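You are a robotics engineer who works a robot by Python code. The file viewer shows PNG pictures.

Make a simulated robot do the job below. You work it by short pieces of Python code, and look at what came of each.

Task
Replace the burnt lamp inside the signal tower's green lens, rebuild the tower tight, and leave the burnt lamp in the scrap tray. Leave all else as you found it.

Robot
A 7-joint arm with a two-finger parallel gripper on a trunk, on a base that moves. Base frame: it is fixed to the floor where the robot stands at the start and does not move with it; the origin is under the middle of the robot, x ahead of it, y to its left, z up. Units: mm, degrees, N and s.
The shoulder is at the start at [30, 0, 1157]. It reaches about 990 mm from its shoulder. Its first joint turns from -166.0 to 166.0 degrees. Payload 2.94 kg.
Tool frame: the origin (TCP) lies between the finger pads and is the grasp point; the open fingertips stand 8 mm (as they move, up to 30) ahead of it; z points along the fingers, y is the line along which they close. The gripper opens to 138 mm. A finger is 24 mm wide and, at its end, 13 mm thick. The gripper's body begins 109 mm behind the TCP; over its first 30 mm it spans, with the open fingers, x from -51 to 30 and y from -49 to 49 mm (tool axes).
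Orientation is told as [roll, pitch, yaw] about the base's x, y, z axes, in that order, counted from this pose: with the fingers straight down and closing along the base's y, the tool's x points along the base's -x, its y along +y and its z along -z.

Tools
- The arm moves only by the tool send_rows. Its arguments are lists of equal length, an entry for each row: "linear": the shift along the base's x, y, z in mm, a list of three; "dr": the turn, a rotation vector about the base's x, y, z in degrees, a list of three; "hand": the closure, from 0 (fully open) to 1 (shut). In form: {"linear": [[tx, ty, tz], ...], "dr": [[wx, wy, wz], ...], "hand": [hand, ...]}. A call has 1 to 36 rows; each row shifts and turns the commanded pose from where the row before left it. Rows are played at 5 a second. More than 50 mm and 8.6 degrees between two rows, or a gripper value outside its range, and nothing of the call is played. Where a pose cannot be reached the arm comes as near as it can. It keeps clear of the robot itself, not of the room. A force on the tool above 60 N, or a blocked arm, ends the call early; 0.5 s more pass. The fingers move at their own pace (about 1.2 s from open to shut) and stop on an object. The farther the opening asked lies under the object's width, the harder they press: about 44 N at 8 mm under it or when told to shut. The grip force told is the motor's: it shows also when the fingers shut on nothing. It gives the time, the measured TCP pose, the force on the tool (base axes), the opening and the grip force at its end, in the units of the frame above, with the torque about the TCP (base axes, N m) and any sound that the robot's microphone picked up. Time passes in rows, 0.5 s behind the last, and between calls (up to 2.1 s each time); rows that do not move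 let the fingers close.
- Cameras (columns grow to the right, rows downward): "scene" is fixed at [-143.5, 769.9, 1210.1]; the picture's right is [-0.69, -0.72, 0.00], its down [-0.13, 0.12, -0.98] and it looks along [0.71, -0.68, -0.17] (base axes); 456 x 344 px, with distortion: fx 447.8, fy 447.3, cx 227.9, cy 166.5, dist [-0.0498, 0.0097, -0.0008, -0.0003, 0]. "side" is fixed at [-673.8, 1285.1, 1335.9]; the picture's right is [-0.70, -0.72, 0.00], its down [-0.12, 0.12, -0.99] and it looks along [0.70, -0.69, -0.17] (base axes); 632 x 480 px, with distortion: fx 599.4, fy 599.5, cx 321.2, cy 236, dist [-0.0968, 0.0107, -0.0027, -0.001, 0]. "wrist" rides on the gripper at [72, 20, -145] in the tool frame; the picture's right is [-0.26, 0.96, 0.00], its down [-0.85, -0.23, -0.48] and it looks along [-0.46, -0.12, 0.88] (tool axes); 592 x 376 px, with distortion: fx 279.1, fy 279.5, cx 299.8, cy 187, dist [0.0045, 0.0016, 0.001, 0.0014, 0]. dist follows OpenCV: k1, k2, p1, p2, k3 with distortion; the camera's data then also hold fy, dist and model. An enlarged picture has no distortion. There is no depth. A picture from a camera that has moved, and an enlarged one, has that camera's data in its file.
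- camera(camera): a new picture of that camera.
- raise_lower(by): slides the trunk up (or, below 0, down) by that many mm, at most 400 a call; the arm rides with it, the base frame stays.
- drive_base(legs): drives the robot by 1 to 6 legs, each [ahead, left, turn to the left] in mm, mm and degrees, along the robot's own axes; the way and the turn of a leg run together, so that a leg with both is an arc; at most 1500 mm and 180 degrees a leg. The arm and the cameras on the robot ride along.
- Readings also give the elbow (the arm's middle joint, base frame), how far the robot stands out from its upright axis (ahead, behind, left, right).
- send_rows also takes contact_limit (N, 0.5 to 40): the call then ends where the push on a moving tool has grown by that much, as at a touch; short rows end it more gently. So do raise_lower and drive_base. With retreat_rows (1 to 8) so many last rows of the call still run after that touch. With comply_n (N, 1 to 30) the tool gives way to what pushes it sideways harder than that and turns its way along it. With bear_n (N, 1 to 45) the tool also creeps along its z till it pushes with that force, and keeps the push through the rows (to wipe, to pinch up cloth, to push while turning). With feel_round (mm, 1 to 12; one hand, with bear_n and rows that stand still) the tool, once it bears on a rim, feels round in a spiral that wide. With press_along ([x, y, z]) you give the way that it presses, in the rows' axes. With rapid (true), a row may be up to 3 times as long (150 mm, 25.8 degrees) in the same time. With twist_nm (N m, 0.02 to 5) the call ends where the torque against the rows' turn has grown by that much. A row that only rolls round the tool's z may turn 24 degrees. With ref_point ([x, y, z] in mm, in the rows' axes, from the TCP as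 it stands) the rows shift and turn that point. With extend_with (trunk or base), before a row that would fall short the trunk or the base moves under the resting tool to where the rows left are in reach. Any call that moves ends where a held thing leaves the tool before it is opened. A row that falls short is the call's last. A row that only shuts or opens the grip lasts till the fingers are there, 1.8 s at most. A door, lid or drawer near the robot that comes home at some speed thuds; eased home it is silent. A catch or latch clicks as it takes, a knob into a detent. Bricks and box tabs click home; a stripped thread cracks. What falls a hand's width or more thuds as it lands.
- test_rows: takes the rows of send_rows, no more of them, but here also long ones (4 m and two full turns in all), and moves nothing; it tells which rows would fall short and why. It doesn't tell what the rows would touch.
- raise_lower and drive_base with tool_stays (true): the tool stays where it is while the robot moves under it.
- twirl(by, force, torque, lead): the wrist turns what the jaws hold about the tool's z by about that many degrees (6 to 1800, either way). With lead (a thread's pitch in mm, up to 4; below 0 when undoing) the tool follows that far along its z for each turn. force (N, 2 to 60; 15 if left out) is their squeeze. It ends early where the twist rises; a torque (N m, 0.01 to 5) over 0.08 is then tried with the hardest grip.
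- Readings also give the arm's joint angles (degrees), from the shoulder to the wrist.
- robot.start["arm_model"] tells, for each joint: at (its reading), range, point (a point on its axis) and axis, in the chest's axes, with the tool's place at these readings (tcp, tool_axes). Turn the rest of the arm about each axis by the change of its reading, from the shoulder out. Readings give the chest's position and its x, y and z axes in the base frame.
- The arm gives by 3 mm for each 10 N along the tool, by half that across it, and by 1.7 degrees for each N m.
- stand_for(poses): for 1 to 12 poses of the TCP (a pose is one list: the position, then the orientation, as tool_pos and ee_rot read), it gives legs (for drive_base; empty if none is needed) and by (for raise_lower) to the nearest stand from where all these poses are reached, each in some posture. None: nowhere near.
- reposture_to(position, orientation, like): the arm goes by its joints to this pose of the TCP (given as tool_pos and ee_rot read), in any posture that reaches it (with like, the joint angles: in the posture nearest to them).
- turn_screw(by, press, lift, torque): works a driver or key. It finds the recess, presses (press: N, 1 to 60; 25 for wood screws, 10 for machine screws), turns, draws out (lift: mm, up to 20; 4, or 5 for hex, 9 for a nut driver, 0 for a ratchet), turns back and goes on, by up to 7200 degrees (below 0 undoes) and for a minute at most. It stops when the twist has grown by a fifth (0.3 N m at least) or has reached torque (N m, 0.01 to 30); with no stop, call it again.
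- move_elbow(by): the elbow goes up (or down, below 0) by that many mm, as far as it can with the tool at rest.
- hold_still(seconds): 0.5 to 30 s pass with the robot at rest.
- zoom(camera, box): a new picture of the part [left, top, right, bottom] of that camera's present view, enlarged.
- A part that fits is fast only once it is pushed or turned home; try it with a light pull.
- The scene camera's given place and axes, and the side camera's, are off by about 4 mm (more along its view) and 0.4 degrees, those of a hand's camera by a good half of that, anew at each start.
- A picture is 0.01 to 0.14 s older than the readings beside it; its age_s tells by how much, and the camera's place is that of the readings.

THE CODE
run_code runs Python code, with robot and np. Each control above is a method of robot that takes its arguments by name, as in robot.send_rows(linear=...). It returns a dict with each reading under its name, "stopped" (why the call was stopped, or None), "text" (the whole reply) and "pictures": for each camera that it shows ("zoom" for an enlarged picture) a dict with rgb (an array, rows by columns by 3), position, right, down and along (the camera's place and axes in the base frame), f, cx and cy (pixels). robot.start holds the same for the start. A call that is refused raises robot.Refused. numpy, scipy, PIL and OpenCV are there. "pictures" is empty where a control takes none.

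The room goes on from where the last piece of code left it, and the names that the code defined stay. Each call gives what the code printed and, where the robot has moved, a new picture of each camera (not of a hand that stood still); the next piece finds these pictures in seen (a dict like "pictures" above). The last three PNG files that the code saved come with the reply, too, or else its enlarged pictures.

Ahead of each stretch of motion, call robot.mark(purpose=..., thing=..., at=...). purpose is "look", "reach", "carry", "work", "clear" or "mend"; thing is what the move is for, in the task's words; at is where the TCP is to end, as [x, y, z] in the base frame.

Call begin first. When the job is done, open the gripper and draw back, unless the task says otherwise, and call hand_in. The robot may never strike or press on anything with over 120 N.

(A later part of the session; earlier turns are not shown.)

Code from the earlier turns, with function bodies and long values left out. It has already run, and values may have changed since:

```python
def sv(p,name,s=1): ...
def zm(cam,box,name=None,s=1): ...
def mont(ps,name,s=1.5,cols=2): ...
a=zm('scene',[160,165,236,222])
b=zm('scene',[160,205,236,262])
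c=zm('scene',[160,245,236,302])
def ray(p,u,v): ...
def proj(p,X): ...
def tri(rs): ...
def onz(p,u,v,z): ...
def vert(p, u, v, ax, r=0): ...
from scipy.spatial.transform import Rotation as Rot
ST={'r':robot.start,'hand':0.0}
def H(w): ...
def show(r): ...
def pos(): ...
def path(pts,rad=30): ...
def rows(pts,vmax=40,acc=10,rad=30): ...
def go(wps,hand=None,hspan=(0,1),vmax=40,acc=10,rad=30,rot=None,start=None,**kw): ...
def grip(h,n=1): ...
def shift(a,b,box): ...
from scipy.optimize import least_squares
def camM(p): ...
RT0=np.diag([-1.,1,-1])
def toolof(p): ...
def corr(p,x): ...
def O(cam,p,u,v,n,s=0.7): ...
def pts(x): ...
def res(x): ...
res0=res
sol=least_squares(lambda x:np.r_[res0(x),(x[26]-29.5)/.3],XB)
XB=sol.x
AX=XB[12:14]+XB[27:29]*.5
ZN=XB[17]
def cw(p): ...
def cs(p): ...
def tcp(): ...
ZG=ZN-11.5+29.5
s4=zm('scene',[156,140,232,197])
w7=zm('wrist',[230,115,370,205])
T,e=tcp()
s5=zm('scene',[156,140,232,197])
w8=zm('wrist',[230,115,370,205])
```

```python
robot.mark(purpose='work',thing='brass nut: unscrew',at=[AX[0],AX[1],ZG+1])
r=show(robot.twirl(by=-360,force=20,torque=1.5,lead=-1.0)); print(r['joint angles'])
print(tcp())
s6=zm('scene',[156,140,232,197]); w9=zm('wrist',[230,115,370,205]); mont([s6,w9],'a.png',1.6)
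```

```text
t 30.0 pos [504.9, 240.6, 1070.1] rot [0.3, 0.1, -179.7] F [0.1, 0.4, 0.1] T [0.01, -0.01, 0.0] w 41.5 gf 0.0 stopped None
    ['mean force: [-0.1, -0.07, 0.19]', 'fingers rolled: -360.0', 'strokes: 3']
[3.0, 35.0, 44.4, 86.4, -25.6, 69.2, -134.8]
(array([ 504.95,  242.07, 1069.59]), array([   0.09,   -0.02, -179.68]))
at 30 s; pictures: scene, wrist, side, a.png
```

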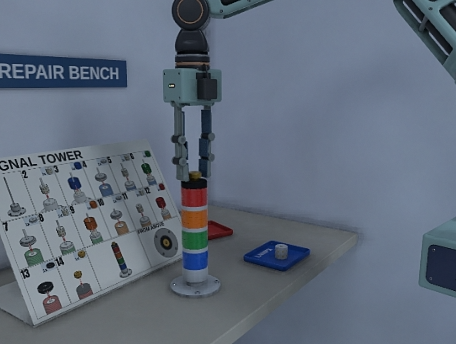

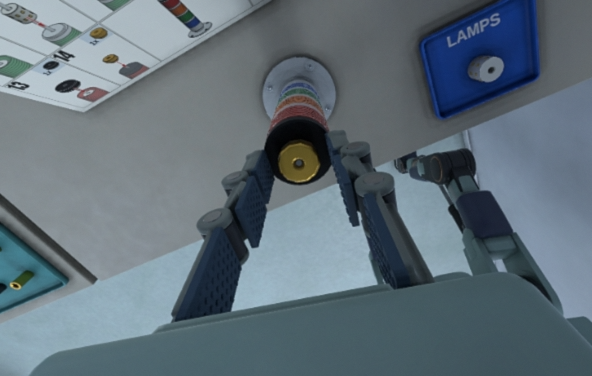

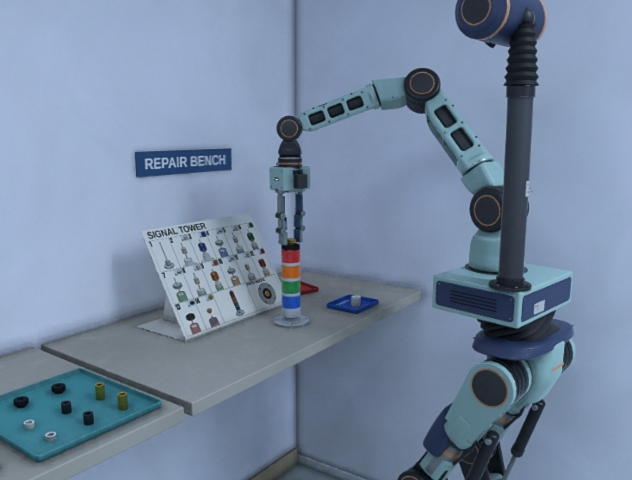

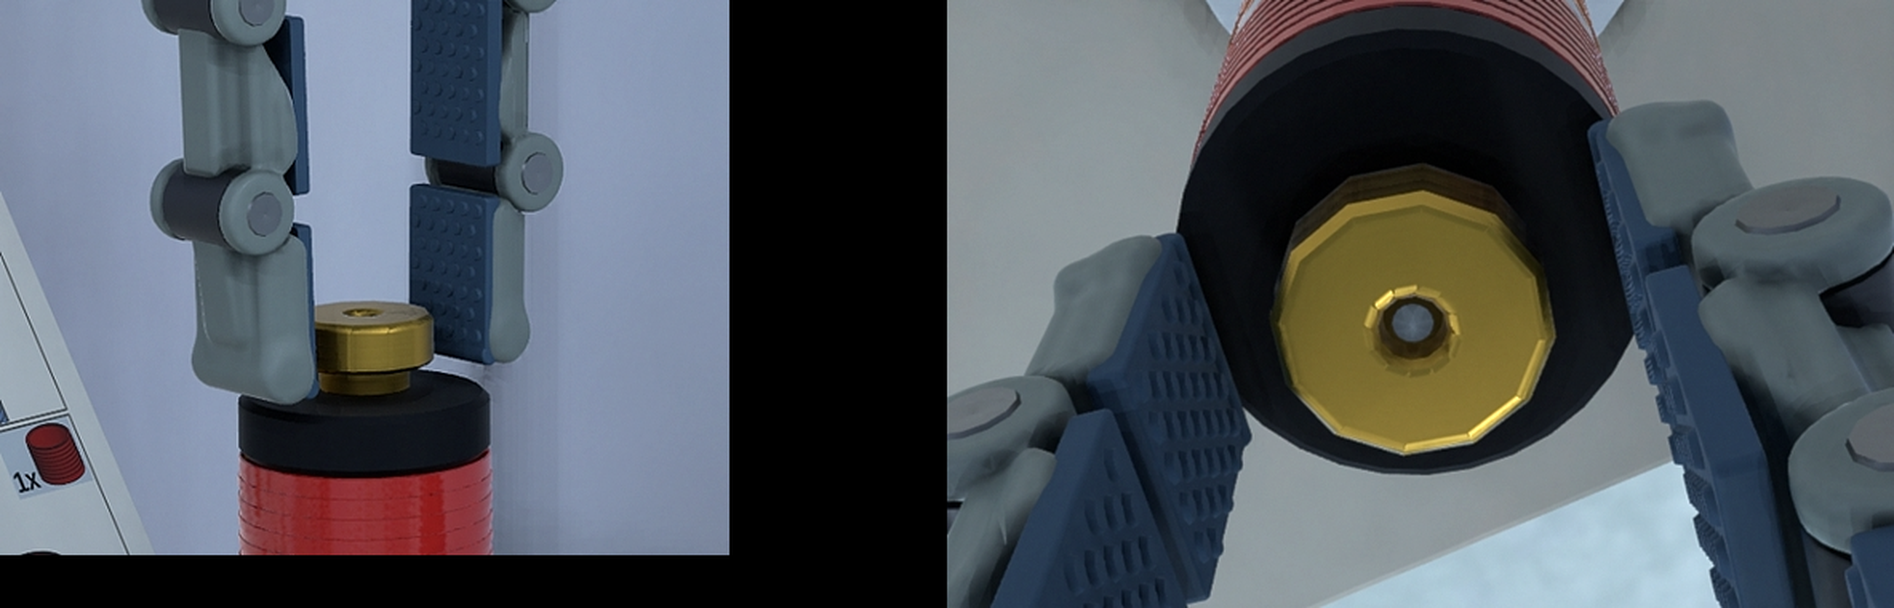

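```python
print(shift(s5,s6,(215,185,256,232)))
w10=zm('wrist',[251,45,351,108]); w11=zm('wrist',[436,36,536,99]); w12=zm('wrist',[251,130,351,193])
mont([w10,w11,w12,w8],'a.png',1.5)
```

```text
Traceback (most recent call last):
  File "code16", line 2, in <module>
    print(shift(s5,s6,(215,185,256,232)))
          ~~~~~^^^^^^^^^^^^^^^^^^^^^^^^^
  File "code10", line 6, in shift
    cc,M=cv2.findTransformECC(A[y0:y1,x0:x1],B[y0:y1,x0:x1],M,cv2.MOTION_TRANSLATION,(3,100,1e-6),None,3)
         ~~~~~~~~~~~~~~~~~~~~^^^^^^^^^^^^^^^^^^^^^^^^^^^^^^^^^^^^^^^^^^^^^^^^^^^^^^^^^^^^^^^^^^^^^^^^^^^^
cv2.error: OpenCV(4.12.0) /io/opencv/modules/video/src/ecc.cpp:574: error: (-7:Iterations do not converge) NaN encountered. in function 'findTransformECC'
at 30 s; pictures: none, as the robot has not moved
```

```python
w10=zm('wrist',[251,45,351,108]); w11=zm('wrist',[436,36,536,99]); w12=zm('wrist',[251,130,351,193])
mont([w10,w11,w12,w8],'a.png',1.5)
```

```text
at 30 s; pictures: a.png
```

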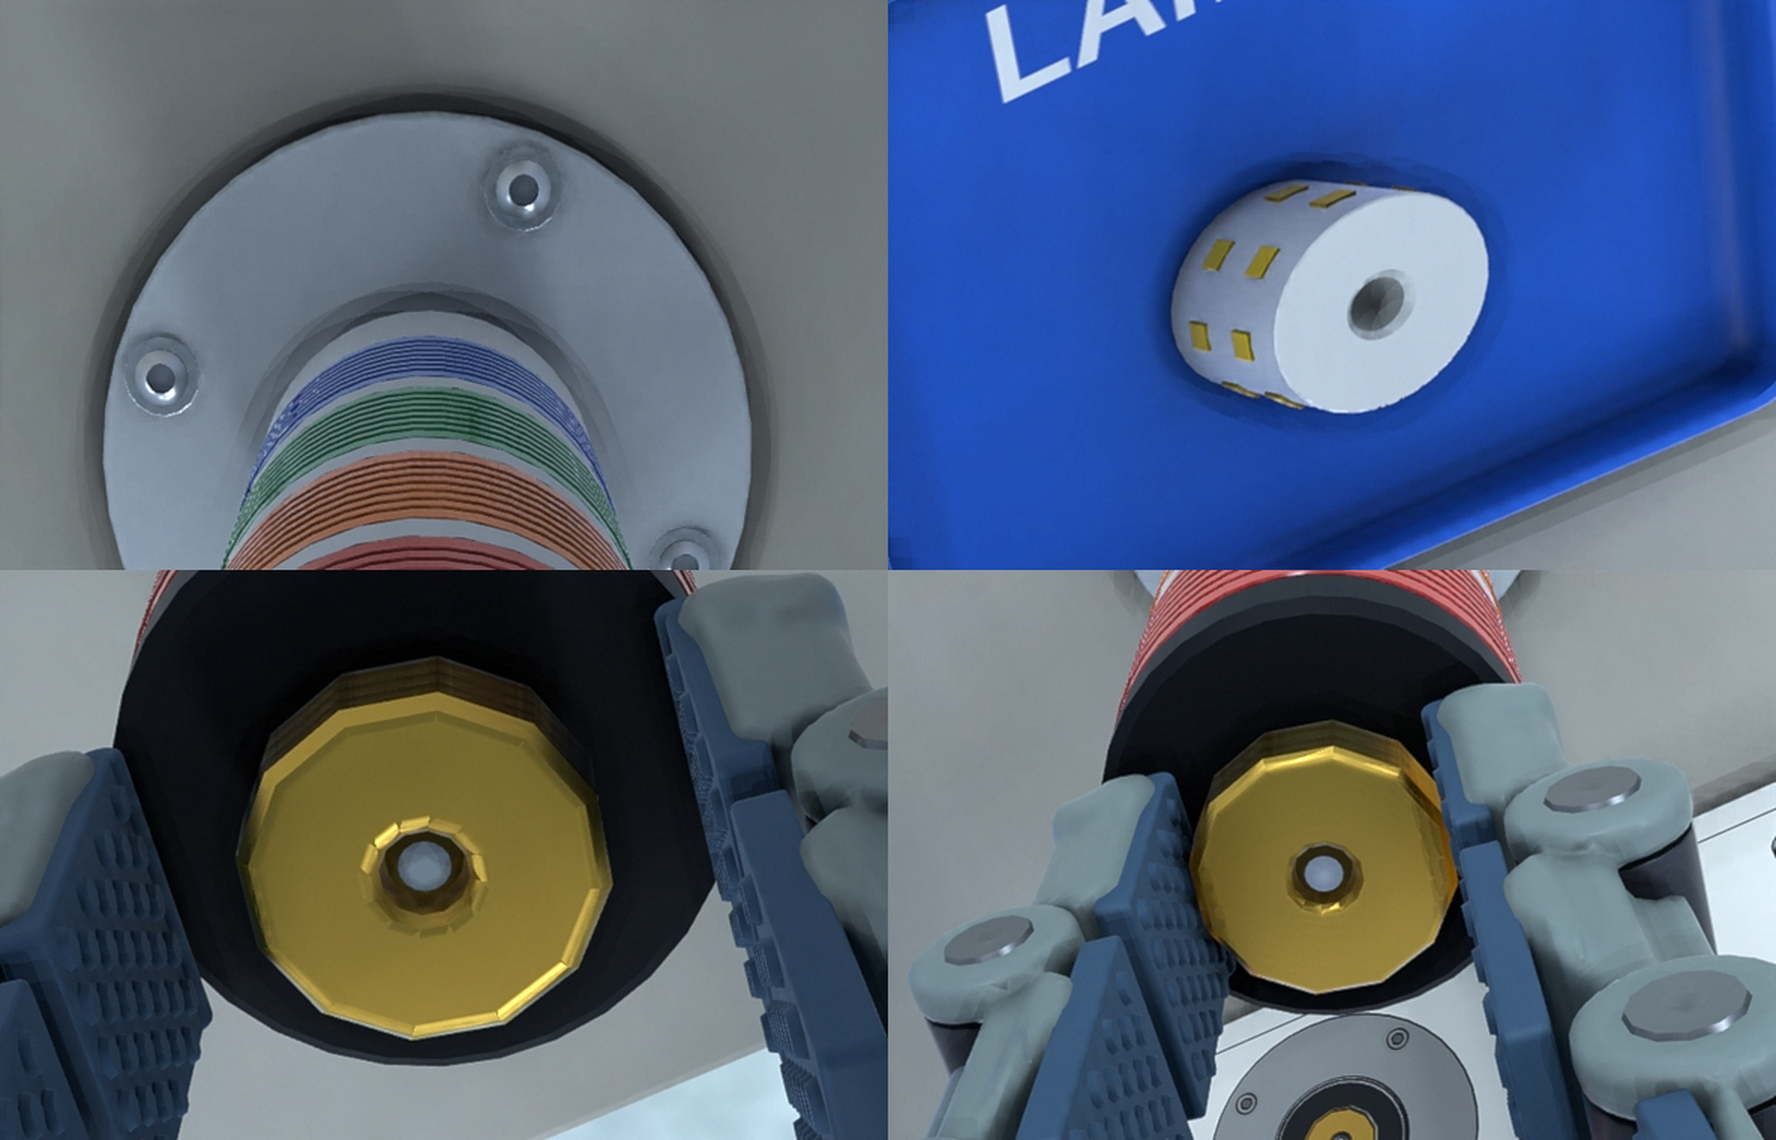

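```python
O('w',w10,523/1.5,190/1.5,'P3');O('w',w10,160/1.5,378/1.5,'P4');O('w',w11,1381/1.5-592,304/1.5,'L',1.5)
O('w',w12,424/1.5,877/1.5-380,'N1',1.5);O('w',w8,1324/1.5-592,878/1.5-380,'N',1.0);O('w',w7,1428/1.6-592,333/1.6,'N',1.0)
pts0=pts
def pts(x):
    D=pts0(x); D['N1']=D['N']+[0,0,1.0]; return D
sol=least_squares(lambda x:np.r_[res0(x),(x[26]-29.5)/.3],XB,loss='soft_l1'); 
print(sol.x[:6],sol.x[6:12],'\n',sol.x[12:18],sol.x[18:21],sol.x[21:27],sol.x[27:]); print(np.round(sol.fun,1))
XB2=sol.x
r=show(robot.twirl(by=-1800,force=15,torque=1.0,lead=-1.0)); print(r['joint angles'])
print(tcp())
s7=zm('scene',[156,140,232,197]); w13=zm('wrist',[230,115,370,205]); mont([s7,w13],'a.png',1.6)
```

```text
[ 0.01  2.97 -1.26  0.03  0.14 -0.19] [-1.71 -0.12  5.77 -0.1   0.02 -0.03] 
 [ 504.2   241.59  827.93   42.24  145.98 1048.84] [480.64   6.02 849.01] [12.78 38.66 -6.35 11.27 24.99 29.54] [-0.08 -0.21]
[-0.4  0.1  0.4 -0.1 -0.2 -0.7  0.3  0.5 -0.9  0.2 -1.7  0.4  0.8  0.3
 -0.3 -0.6  0.4 -1.   0.3 -0.6  0.1  0.   1.2 -0.1 -0.6  4.2  0.9  0.1
 -1.9 -0.4 -0.5  1.   0.1  0.8 -0.2 -0.3 -0.4 -0.5 -1.1 -1.3 -1.3 -0.1
  0.8 -0.5  0.7 -0.4  0.1 -0.1  0.6 -0.   0.6 -0.1 -1.4  0.   3.4  0.2
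 -2.7 -4.4  3.9  2.9  0.   1.5 -0.6  0.1  0.5 -0.7 -0.6 -0.   1.  -0.2
  0.  -0.1 -0.3 -0.7  0.1]
t 96.2 pos [504.9, 240.8, 1071.6] rot [-0.2, 0.2, -138.9] F [-0.2, -0.1, 1.2] T [-0.02, -0.01, -0.02] w 41.3 gf 0.1 stopped None
    ['mean force: [-0.15, -0.05, -0.02]', 'fingers rolled: -940.0', 'strokes: 6']
[7.5, 37.4, 51.9, 86.6, -30.3, 70.7, -172.3]
(array([ 504.8 ,  242.56, 1070.54]), array([  -0.2 ,    0.18, -138.93]))
at 96 s; pictures: scene, wrist, side, a.png
```

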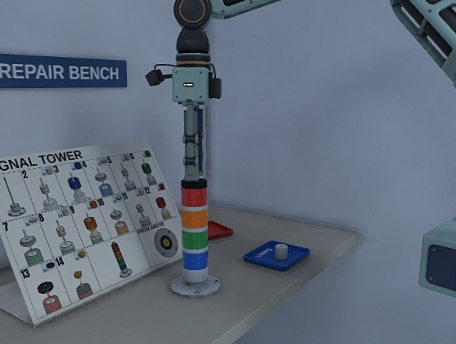

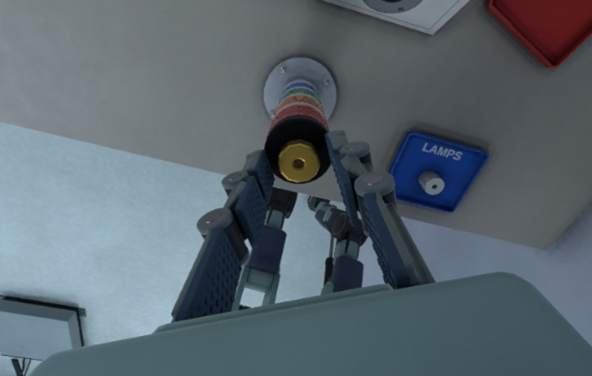

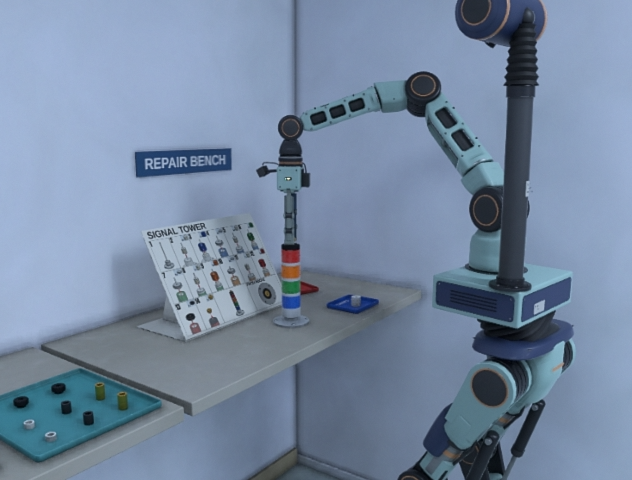

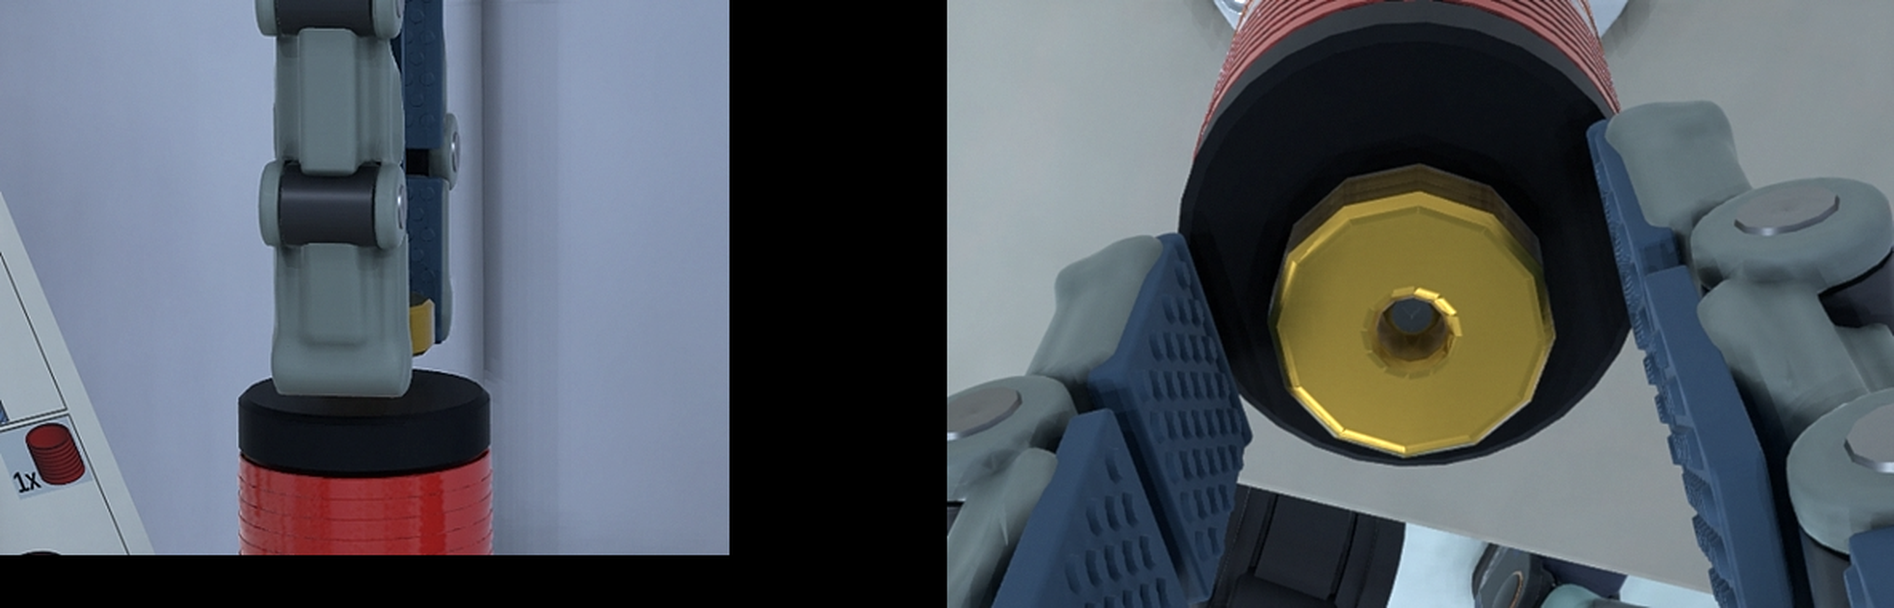

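```python
print(ST['r']['text'])
r=show(robot.twirl(by=-1800,force=15,torque=1.0,lead=-1.0)); print(r['joint angles'])
print(tcp())
s7=zm('scene',[156,140,232,197]); w13=zm('wrist',[230,115,370,205]); mont([s7,w13],'a.png',1.6)
```

```text
time_s: 96.2
tool_pos: [504.9, 240.8, 1071.6]
ee_rot: [-0.2, 0.2, -138.9]
ft_force: [-0.2, -0.1, 1.2]
mean force: [-0.15, -0.05, -0.02]
torque: [-0.02, -0.01, -0.02]
grip_width: 41.3
finger_force: 0.1
joint angles: [7.5, 37.4, 51.9, 86.6, -30.3, 70.7, -172.3]
elbow: [268.3, -2.4, 1431.5]
trunk travel left (down, up): [-378.0, 76.0]
robot x, y, heading: [-3.7, 1.7, -0.0]
stands out: [595.0, 283.0, 296.0, 283.0]
chest position: [-0.2, 0.6, 1156.2]
chest axes: [[1.0, 0.0, 0.0], [0.0, 1.0, 0.0], [0.0, 0.0, 1.0]]
fingers rolled: -940.0
strokes: 6
t 111.4 pos [503.4, 241.0, 1077.5] rot [0.1, 0.0, -139.2] F [0.1, 0.7, -0.8] T [-0.01, 0.03, -0.01] w 27.7 gf 43.6 stopped it has come off its thread and is still held
    ['fingers rolled: -180.0', 'strokes: 2', 'stopped: it has come off its thread and is still held']
[7.0, 36.8, 51.3, 86.1, -29.6, 71.3, -172.5]
(array([ 503.79,  242.12, 1075.73]), array([   0.03,   -0.03, -139.23]))
at 111 s; pictures: scene, wrist, side, a.png
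```

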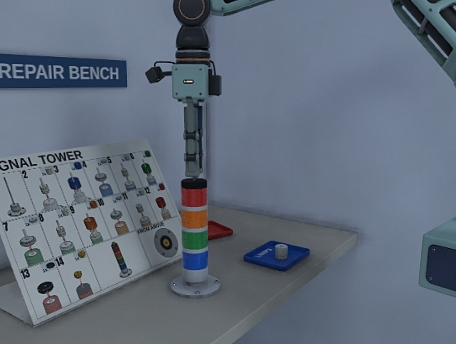

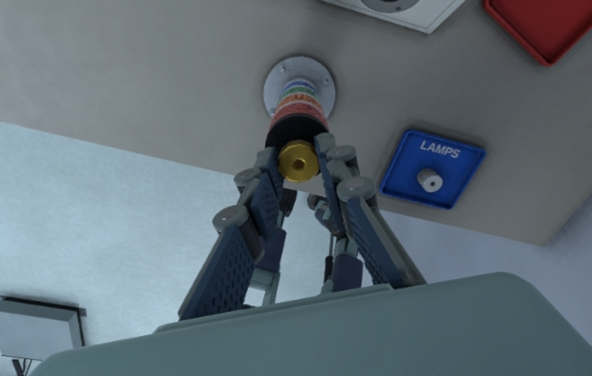

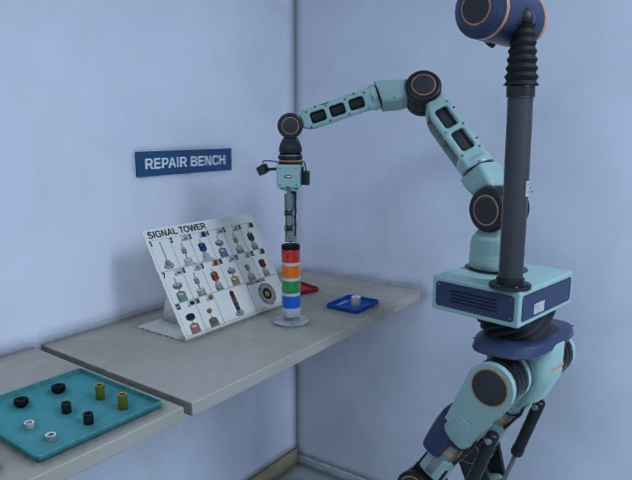

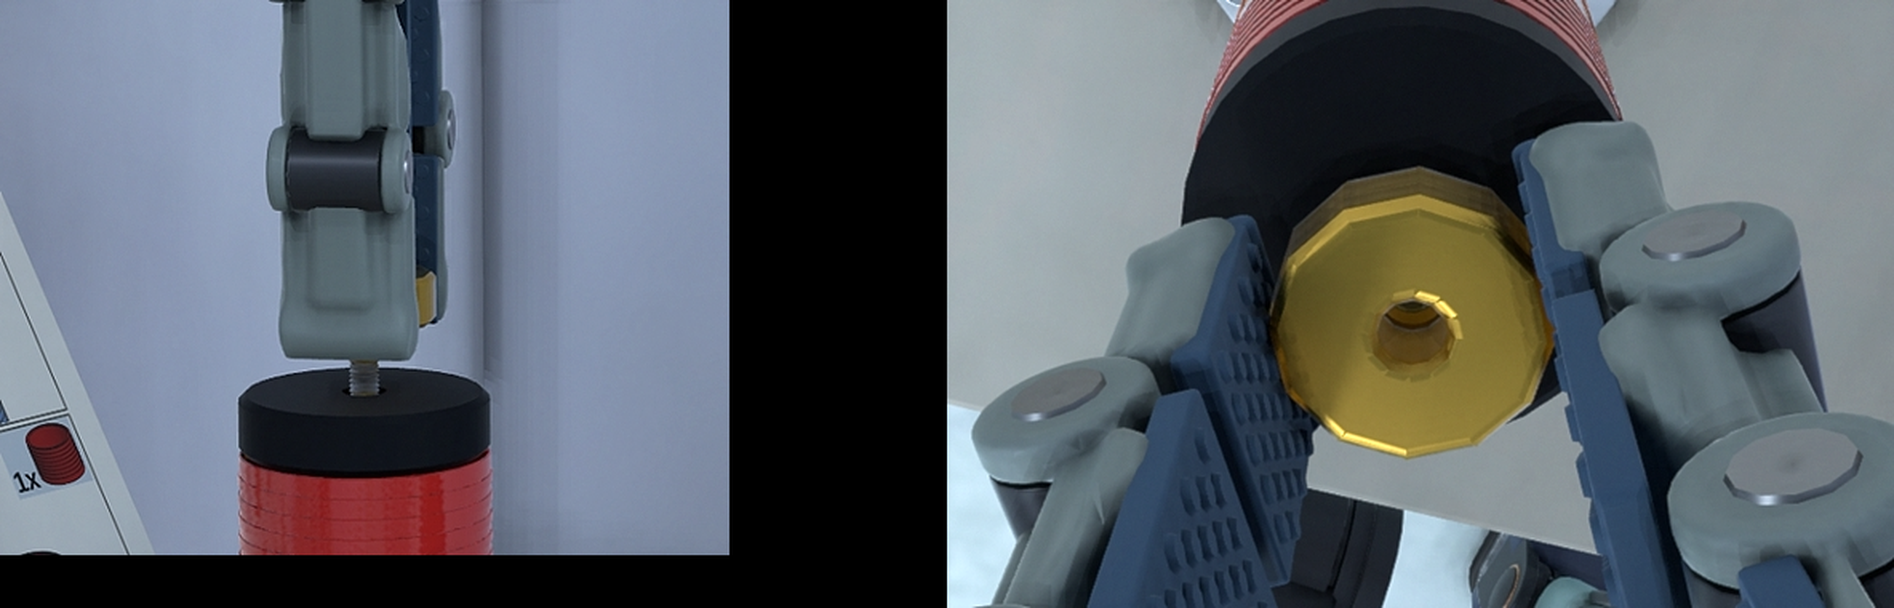

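```python
XB=XB2; AX=np.array([504.4,241.6]); LAMP=XB[18:21].copy()
ST['hand']=1.0
T,e=tcp()
NUTP=np.array([450.,140.])
robot.mark(purpose='carry',thing='brass nut to the bench',at=[450,140,853])
def go2(wps,start,yaw=0,yspan=(0,1),hand=None,hspan=(0,1),vmax=40,acc=10,rad=30,extra=0,tilt=(0,0),**kw):
    lin,fr=rows([np.array(start,float)]+list(wps),vmax,acc,rad)
    h0=ST['hand']; h1=h0 if hand is None else hand
    hs=h0+(h1-h0)*np.clip((fr-hspan[0])/(hspan[1]-hspan[0]),0,1)
    yy=np.clip((fr-yspan[0])/(yspan[1]-yspan[0]),0,1)
    dr=np.diff(np.r_[0,yy])[:,None]*np.array([tilt[0],tilt[1],yaw],float)
    assert np.abs(np.linalg.norm(dr,axis=1)).max()<8.6,np.abs(dr).max()
    lin=np.vstack([lin,np.zeros((extra,3))]); dr=np.vstack([dr,np.zeros((extra,3))]); hs=np.r_[hs,[h1]*extra]
    assert len(lin)<=36,len(lin)
    if kw.pop('test',False):
        return robot.test_rows(linear=lin.tolist(),dr=dr.tolist(),hand=[float(x) for x in hs])['text'],len(lin)
    r=robot.send_rows(linear=lin.tolist(),dr=dr.tolist(),hand=[float(x) for x in hs],**kw)
    ST['hand']=h1
    return show(r)
wp=[[T[0],T[1],1112],[450,140,1112],[450,140,862]]
print(go2(wp,T,yaw=-81,yspan=(0.06,0.9),vmax=32,acc=7,rad=[20,45],test=True))
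r=go2(wp,T,yaw=-81,yspan=(0.06,0.9),vmax=32,acc=7,rad=[20,45])
print(tcp(),r['joint angles'])
s8=zm('scene',[205,235,281,292]); w14=zm('wrist',[230,115,370,205]); mont([s8,w14],'a.png',1.6)
```

```text
('every row is in reach', 17)
t 115.1 pos [451.4, 138.0, 862.5] rot [0.3, -0.1, 140.3] F [0.0, -0.6, 0.5] T [0.01, -0.03, 0.0] w 27.7 gf 44.3 stopped None
    ["joints allow a turn about the tool's z of: [350.0, -100.0]"]
(array([450.91, 139.55, 862.67]), array([  0.17,  -0.1 , 140.39])) [2.4, 39.9, 25.3, 113.8, -30.3, 33.1, -96.6]
at 115 s; pictures: scene, wrist, side, a.png
```

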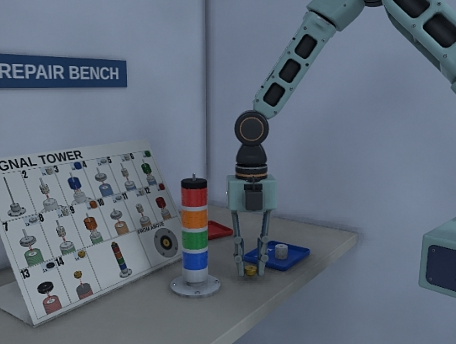

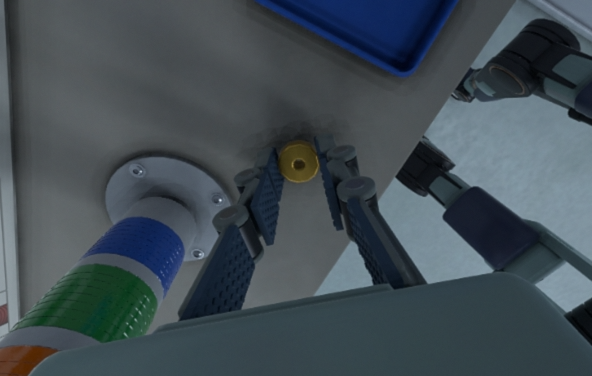

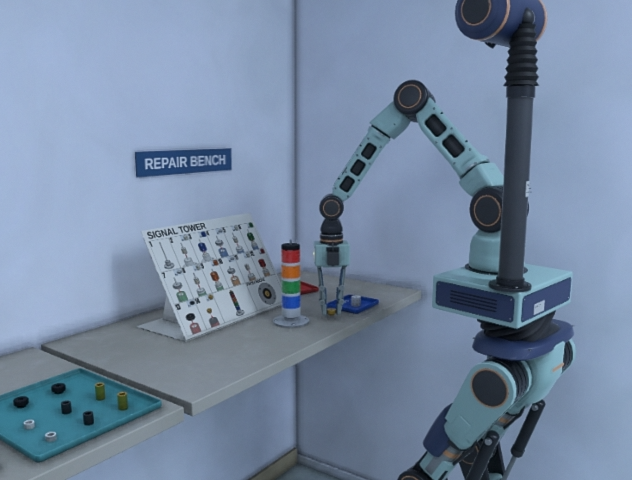

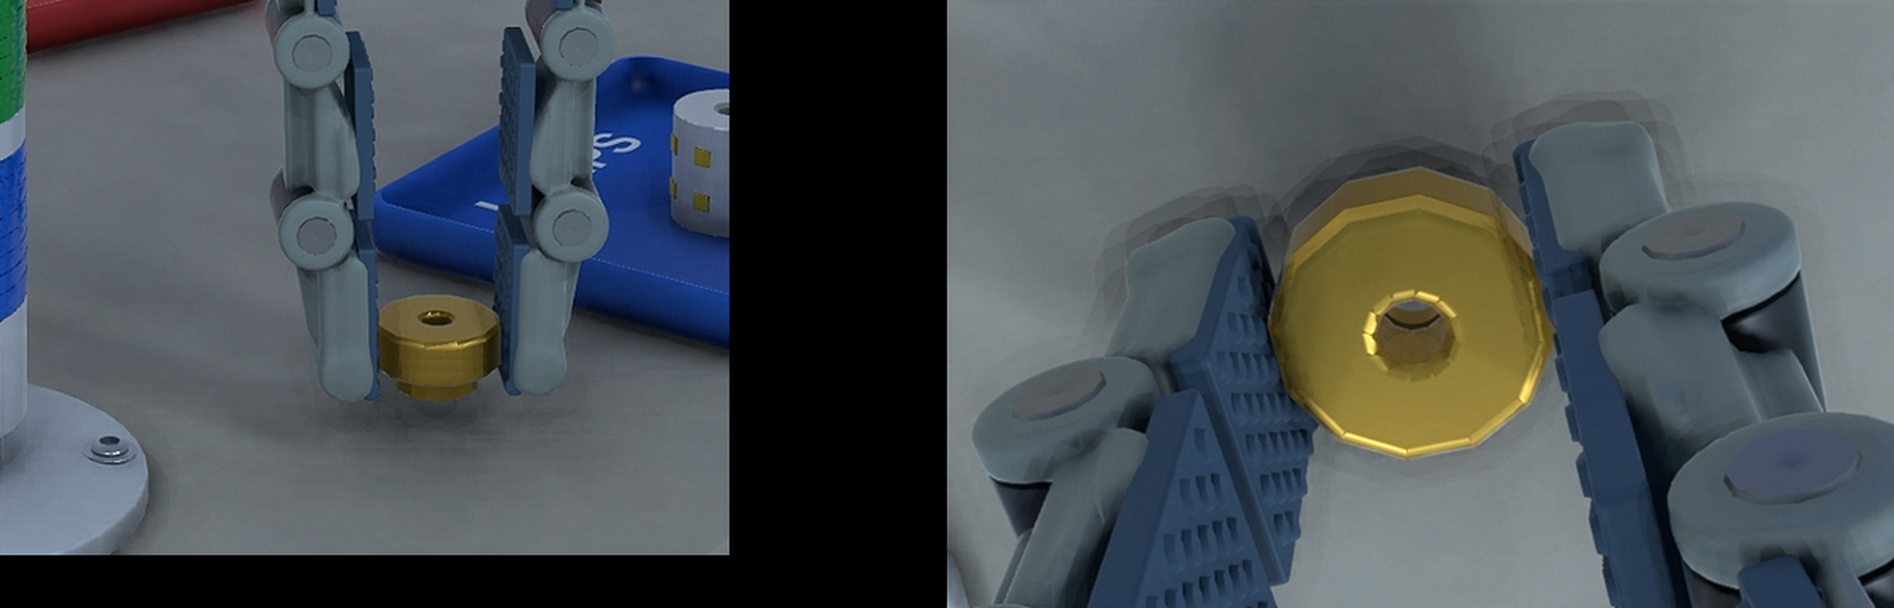

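```python
def down(dz,step,limit,**kw):
    n=int(np.ceil(abs(dz)/step))
    return show(robot.send_rows(linear=[[0,0,-dz/n]]*n,dr=[[0,0,0]]*n,hand=[ST['hand']]*n,contact_limit=limit,**kw))
r=down(13,1.5,3)
TN,eN=tcp(); print(TN,eN)
if r['stopped']:
    robot.mark(purpose='clear',thing='brass nut',at=TN.tolist())
    r=grip(H(44))
s9=zm('scene',[205,235,281,292]); w15=zm('wrist',[230,115,370,205]); mont([s9,w15],'a.png',1.6)
print(tcp())
```

```text
t 117.6 pos [450.0, 138.6, 851.9] rot [0.2, -0.1, 139.7] F [-0.4, 0.0, 0.9] T [0.03, -0.03, 0.02] w 27.7 gf 43.8 stopped stopped in row 9: the force on the tool changed by as much as was asked; the commanded pose now lies on the row's line, as far along as the tool got
    ["joints allow a turn about the tool's z of: [350.0, -100.0]", "stopped in row 9: the force on the tool changed by as much as was asked; the commanded pose now lies on the row's line, as far along as the tool got"]
[450.03 139.5  851.53] [  0.17  -0.07 139.86]
t 118.4 pos [450.0, 138.6, 851.8] rot [0.3, -0.1, 139.7] F [-0.4, 0.8, 0.0] T [0.01, 0.0, 0.03] w 44.5 gf 0.0 stopped None
    ['mean force: [-0.1, -0.1, 0.16]', "joints allow a turn about the tool's z of: [350.0, -100.0]"]
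(array([450.09, 139.48, 851.54]), array([  0.18,  -0.08, 139.87]))
at 118 s; pictures: scene, wrist, side, a.png
```

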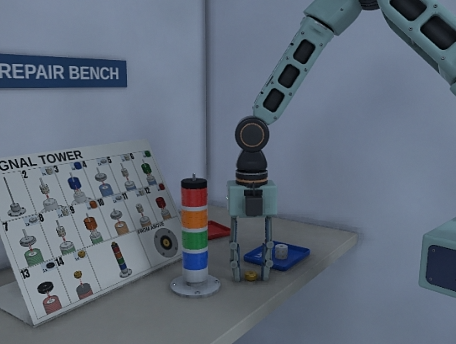

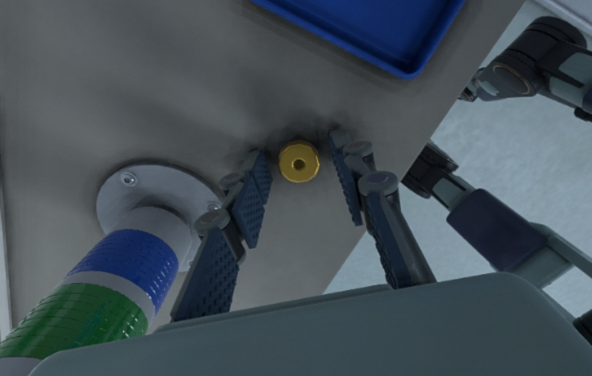

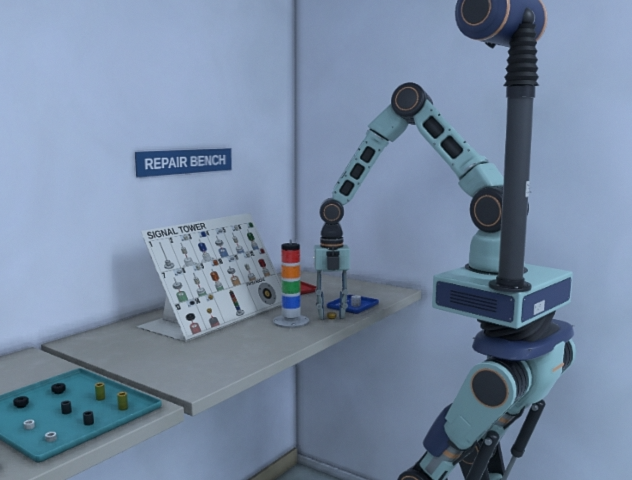

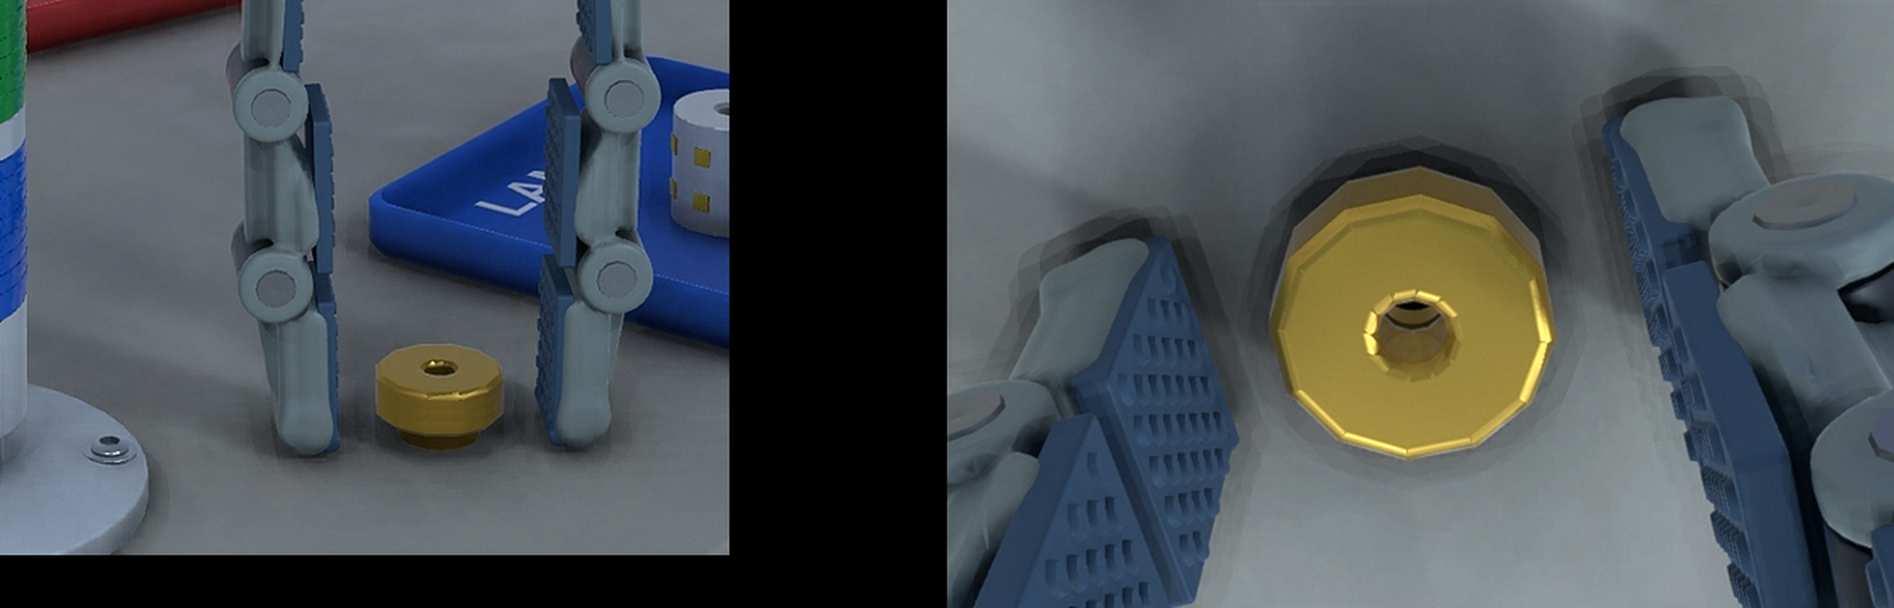

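```python
s10=zm('scene',[156,160,232,217]); sv(s10,'b.png',3)
for n,p,u,v,rr in [('cap bottom',a,308/1.5,220/1.5,25),('red bottom',a,308/1.5,383/1.5,25),('orange top',a,308/1.5,419/1.5,25),('orange bottom',b,995/1.5-456,216/1.5,25),('green top',b,995/1.5-456,250/1.5,25),('green bottom',b,995/1.5-456,405/1.5,25),('blue top',b,995/1.5-456,440/1.5,25),('plate bottom',c,318/1.5,997/1.5-347,50)]:
    print(n,vert(cs(p),u,v,AX,rr))
T,e=tcp()
robot.mark(purpose='reach',thing='green lens with the stack above it',at=[AX[0],AX[1],956])
wp=[[T[0],T[1],1120],[AX[0],AX[1],1120],[AX[0],AX[1],1060]]
r=go2(wp,T,hand=H(66),hspan=(0.3,0.8),vmax=40,acc=9,rad=[50,40])
T,e=tcp(); print(T,e)
s11=zm('scene',[156,160,232,217]); w16=zm('wrist',[220,110,380,212]); mont([s11,w16],'a.png',1.6)
```

```text
cap bottom (1022.9, 0.8)
red bottom (988.5, 0.3)
orange top (980.8, 0.2)
orange bottom (946.8, 0.4)
green top (939.4, 0.3)
green bottom (905.5, -0.2)
blue top (897.7, -0.3)
plate bottom (820.2, -0.1)
t 121.8 pos [505.5, 240.7, 1059.1] rot [0.0, 0.3, 139.8] F [-0.1, -0.2, 0.3] T [0.02, 0.01, 0.04] w 65.6 gf 0.1 stopped None
    ["joints allow a turn about the tool's z of: [330.0, -100.0]"]
[ 503.95  241.93 1059.58] [  0.07   0.23 139.8 ]
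at 122 s; pictures: scene, wrist, side, b.png, a.png
```

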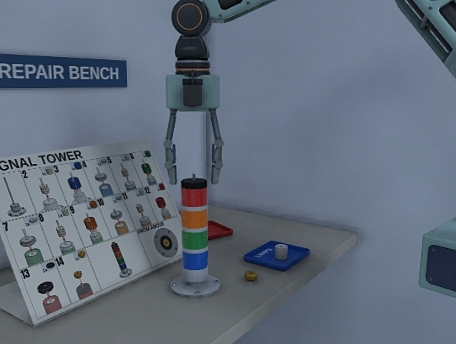

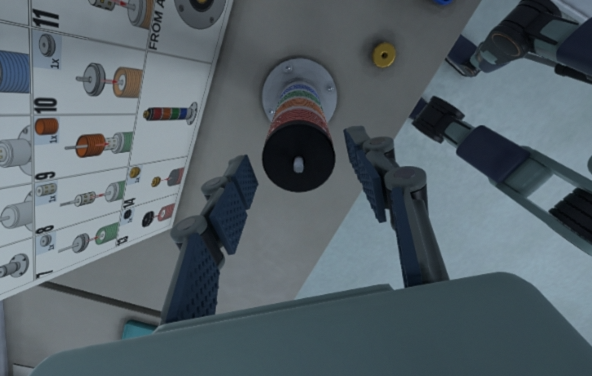

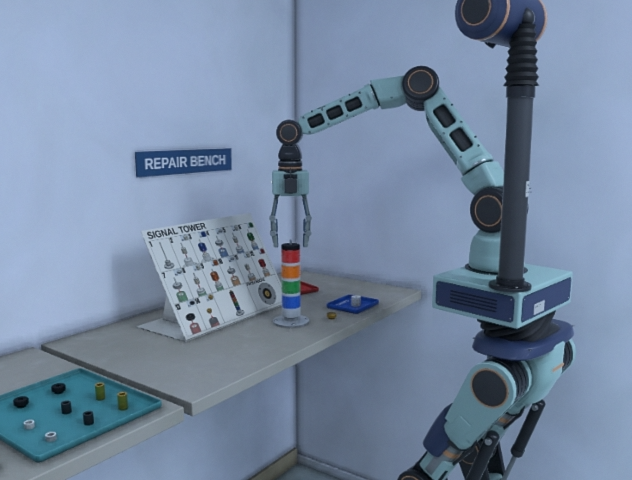

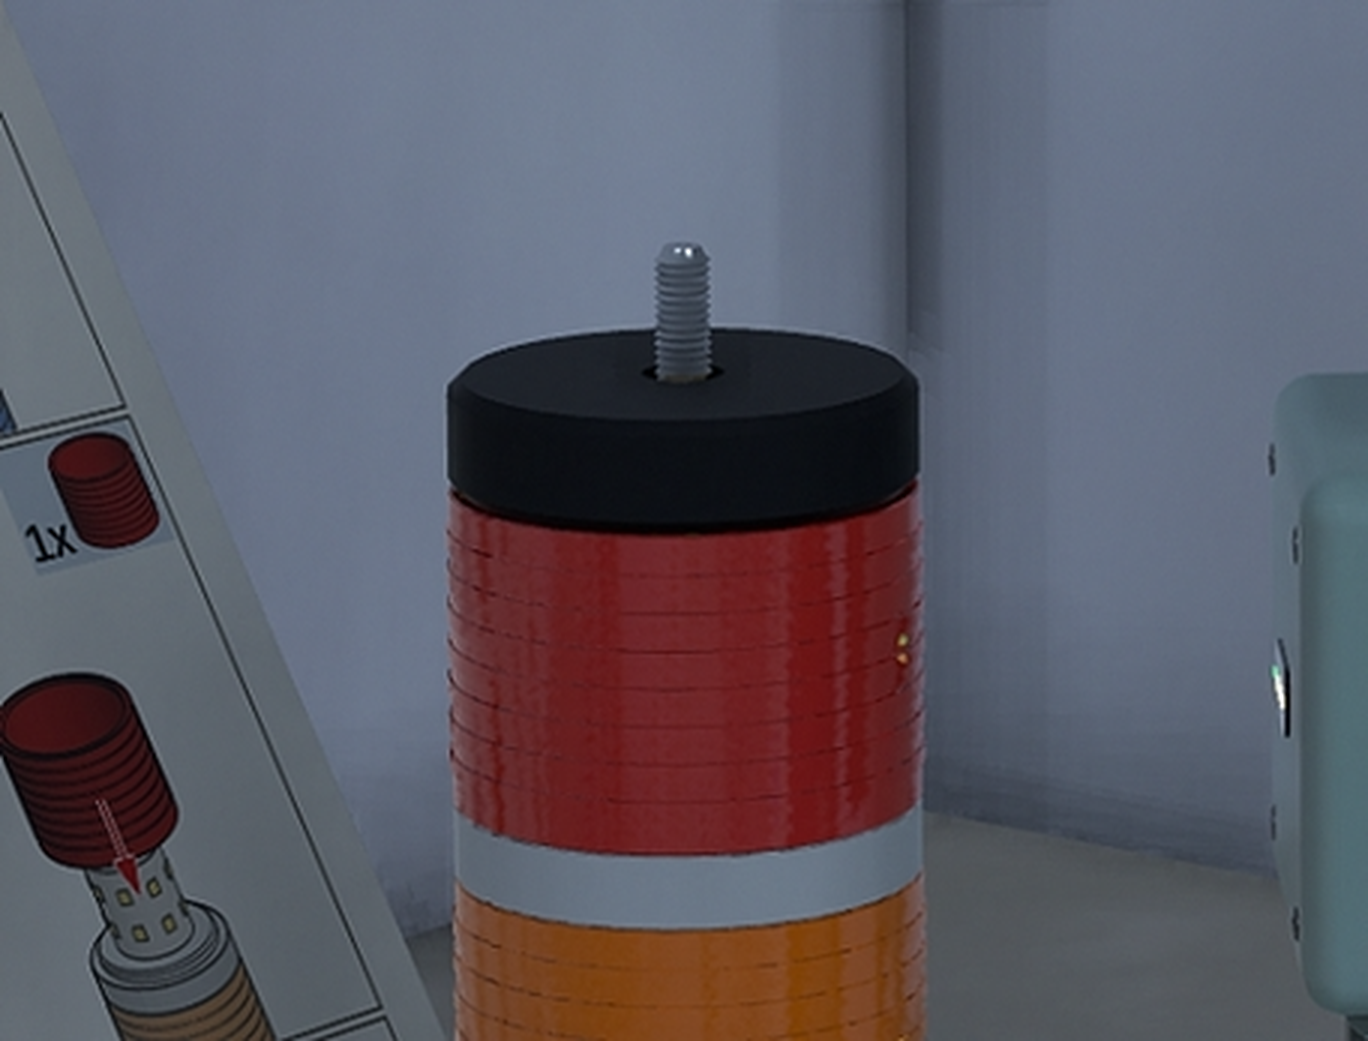

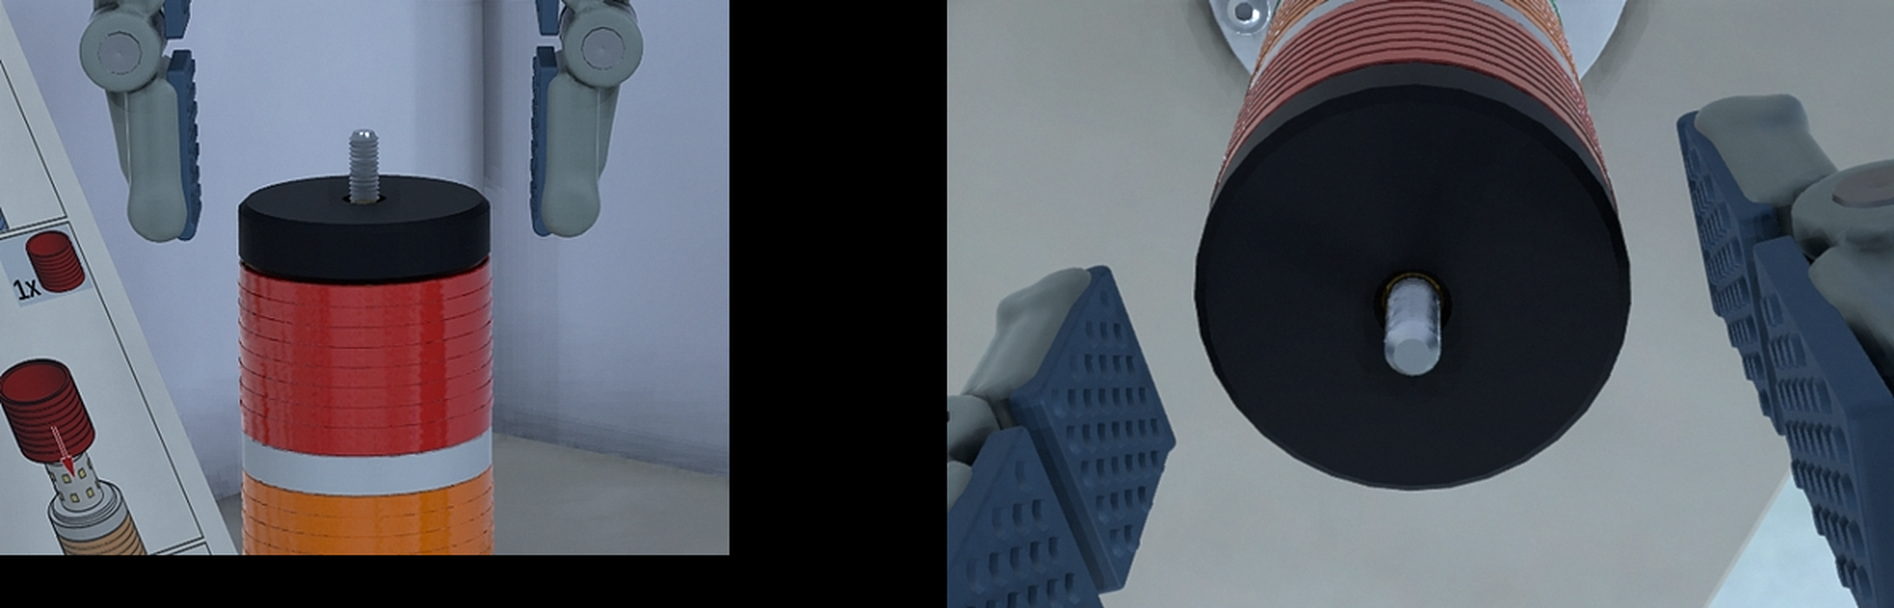

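```python
print('rod top',vert(cs(s10),682/3,244/3,AX),'cap top',vert(cs(s10),682/3,373/3,AX))
ZR=vert(cs(s10),682/3,244/3,AX)[0]
def intool(p,u,v,z):
    X=onz(cw(p),u,v,z); Tt_,Rt_=toolof(p); return X,Rt_.T@(X-Tt_)
print(intool(w16,1412/1.6-592-.3,356/1.6-.3,ZR))
r=go2([[AX[0],AX[1],956]],[AX[0],AX[1],1060],hand=H(60),hspan=(0.6,1),vmax=20,acc=6,extra=1)
T,e=tcp(); print(T,e)
s12=zm('scene',[130,150,262,250]); sv(s12,'a.png',3)
```

```text
rod top (1047.8, 0.6) cap top (1034.0, 0.4)
(array([ 503.32,  242.71, 1047.8 ]), array([-1.03, -0.21, 11.78]))
t 123.9 pos [506.3, 241.8, 956.3] rot [0.3, 0.0, 139.8] F [-0.6, -0.2, -0.2] T [-0.01, 0.01, 0.01] w 60.1 gf 0.0 stopped None
    ["joints allow a turn about the tool's z of: [330.0, -100.0]"]
[504.37 242.43 955.31] [  0.2    0.1  139.89]
at 124 s; pictures: scene, wrist, side, a.png
```

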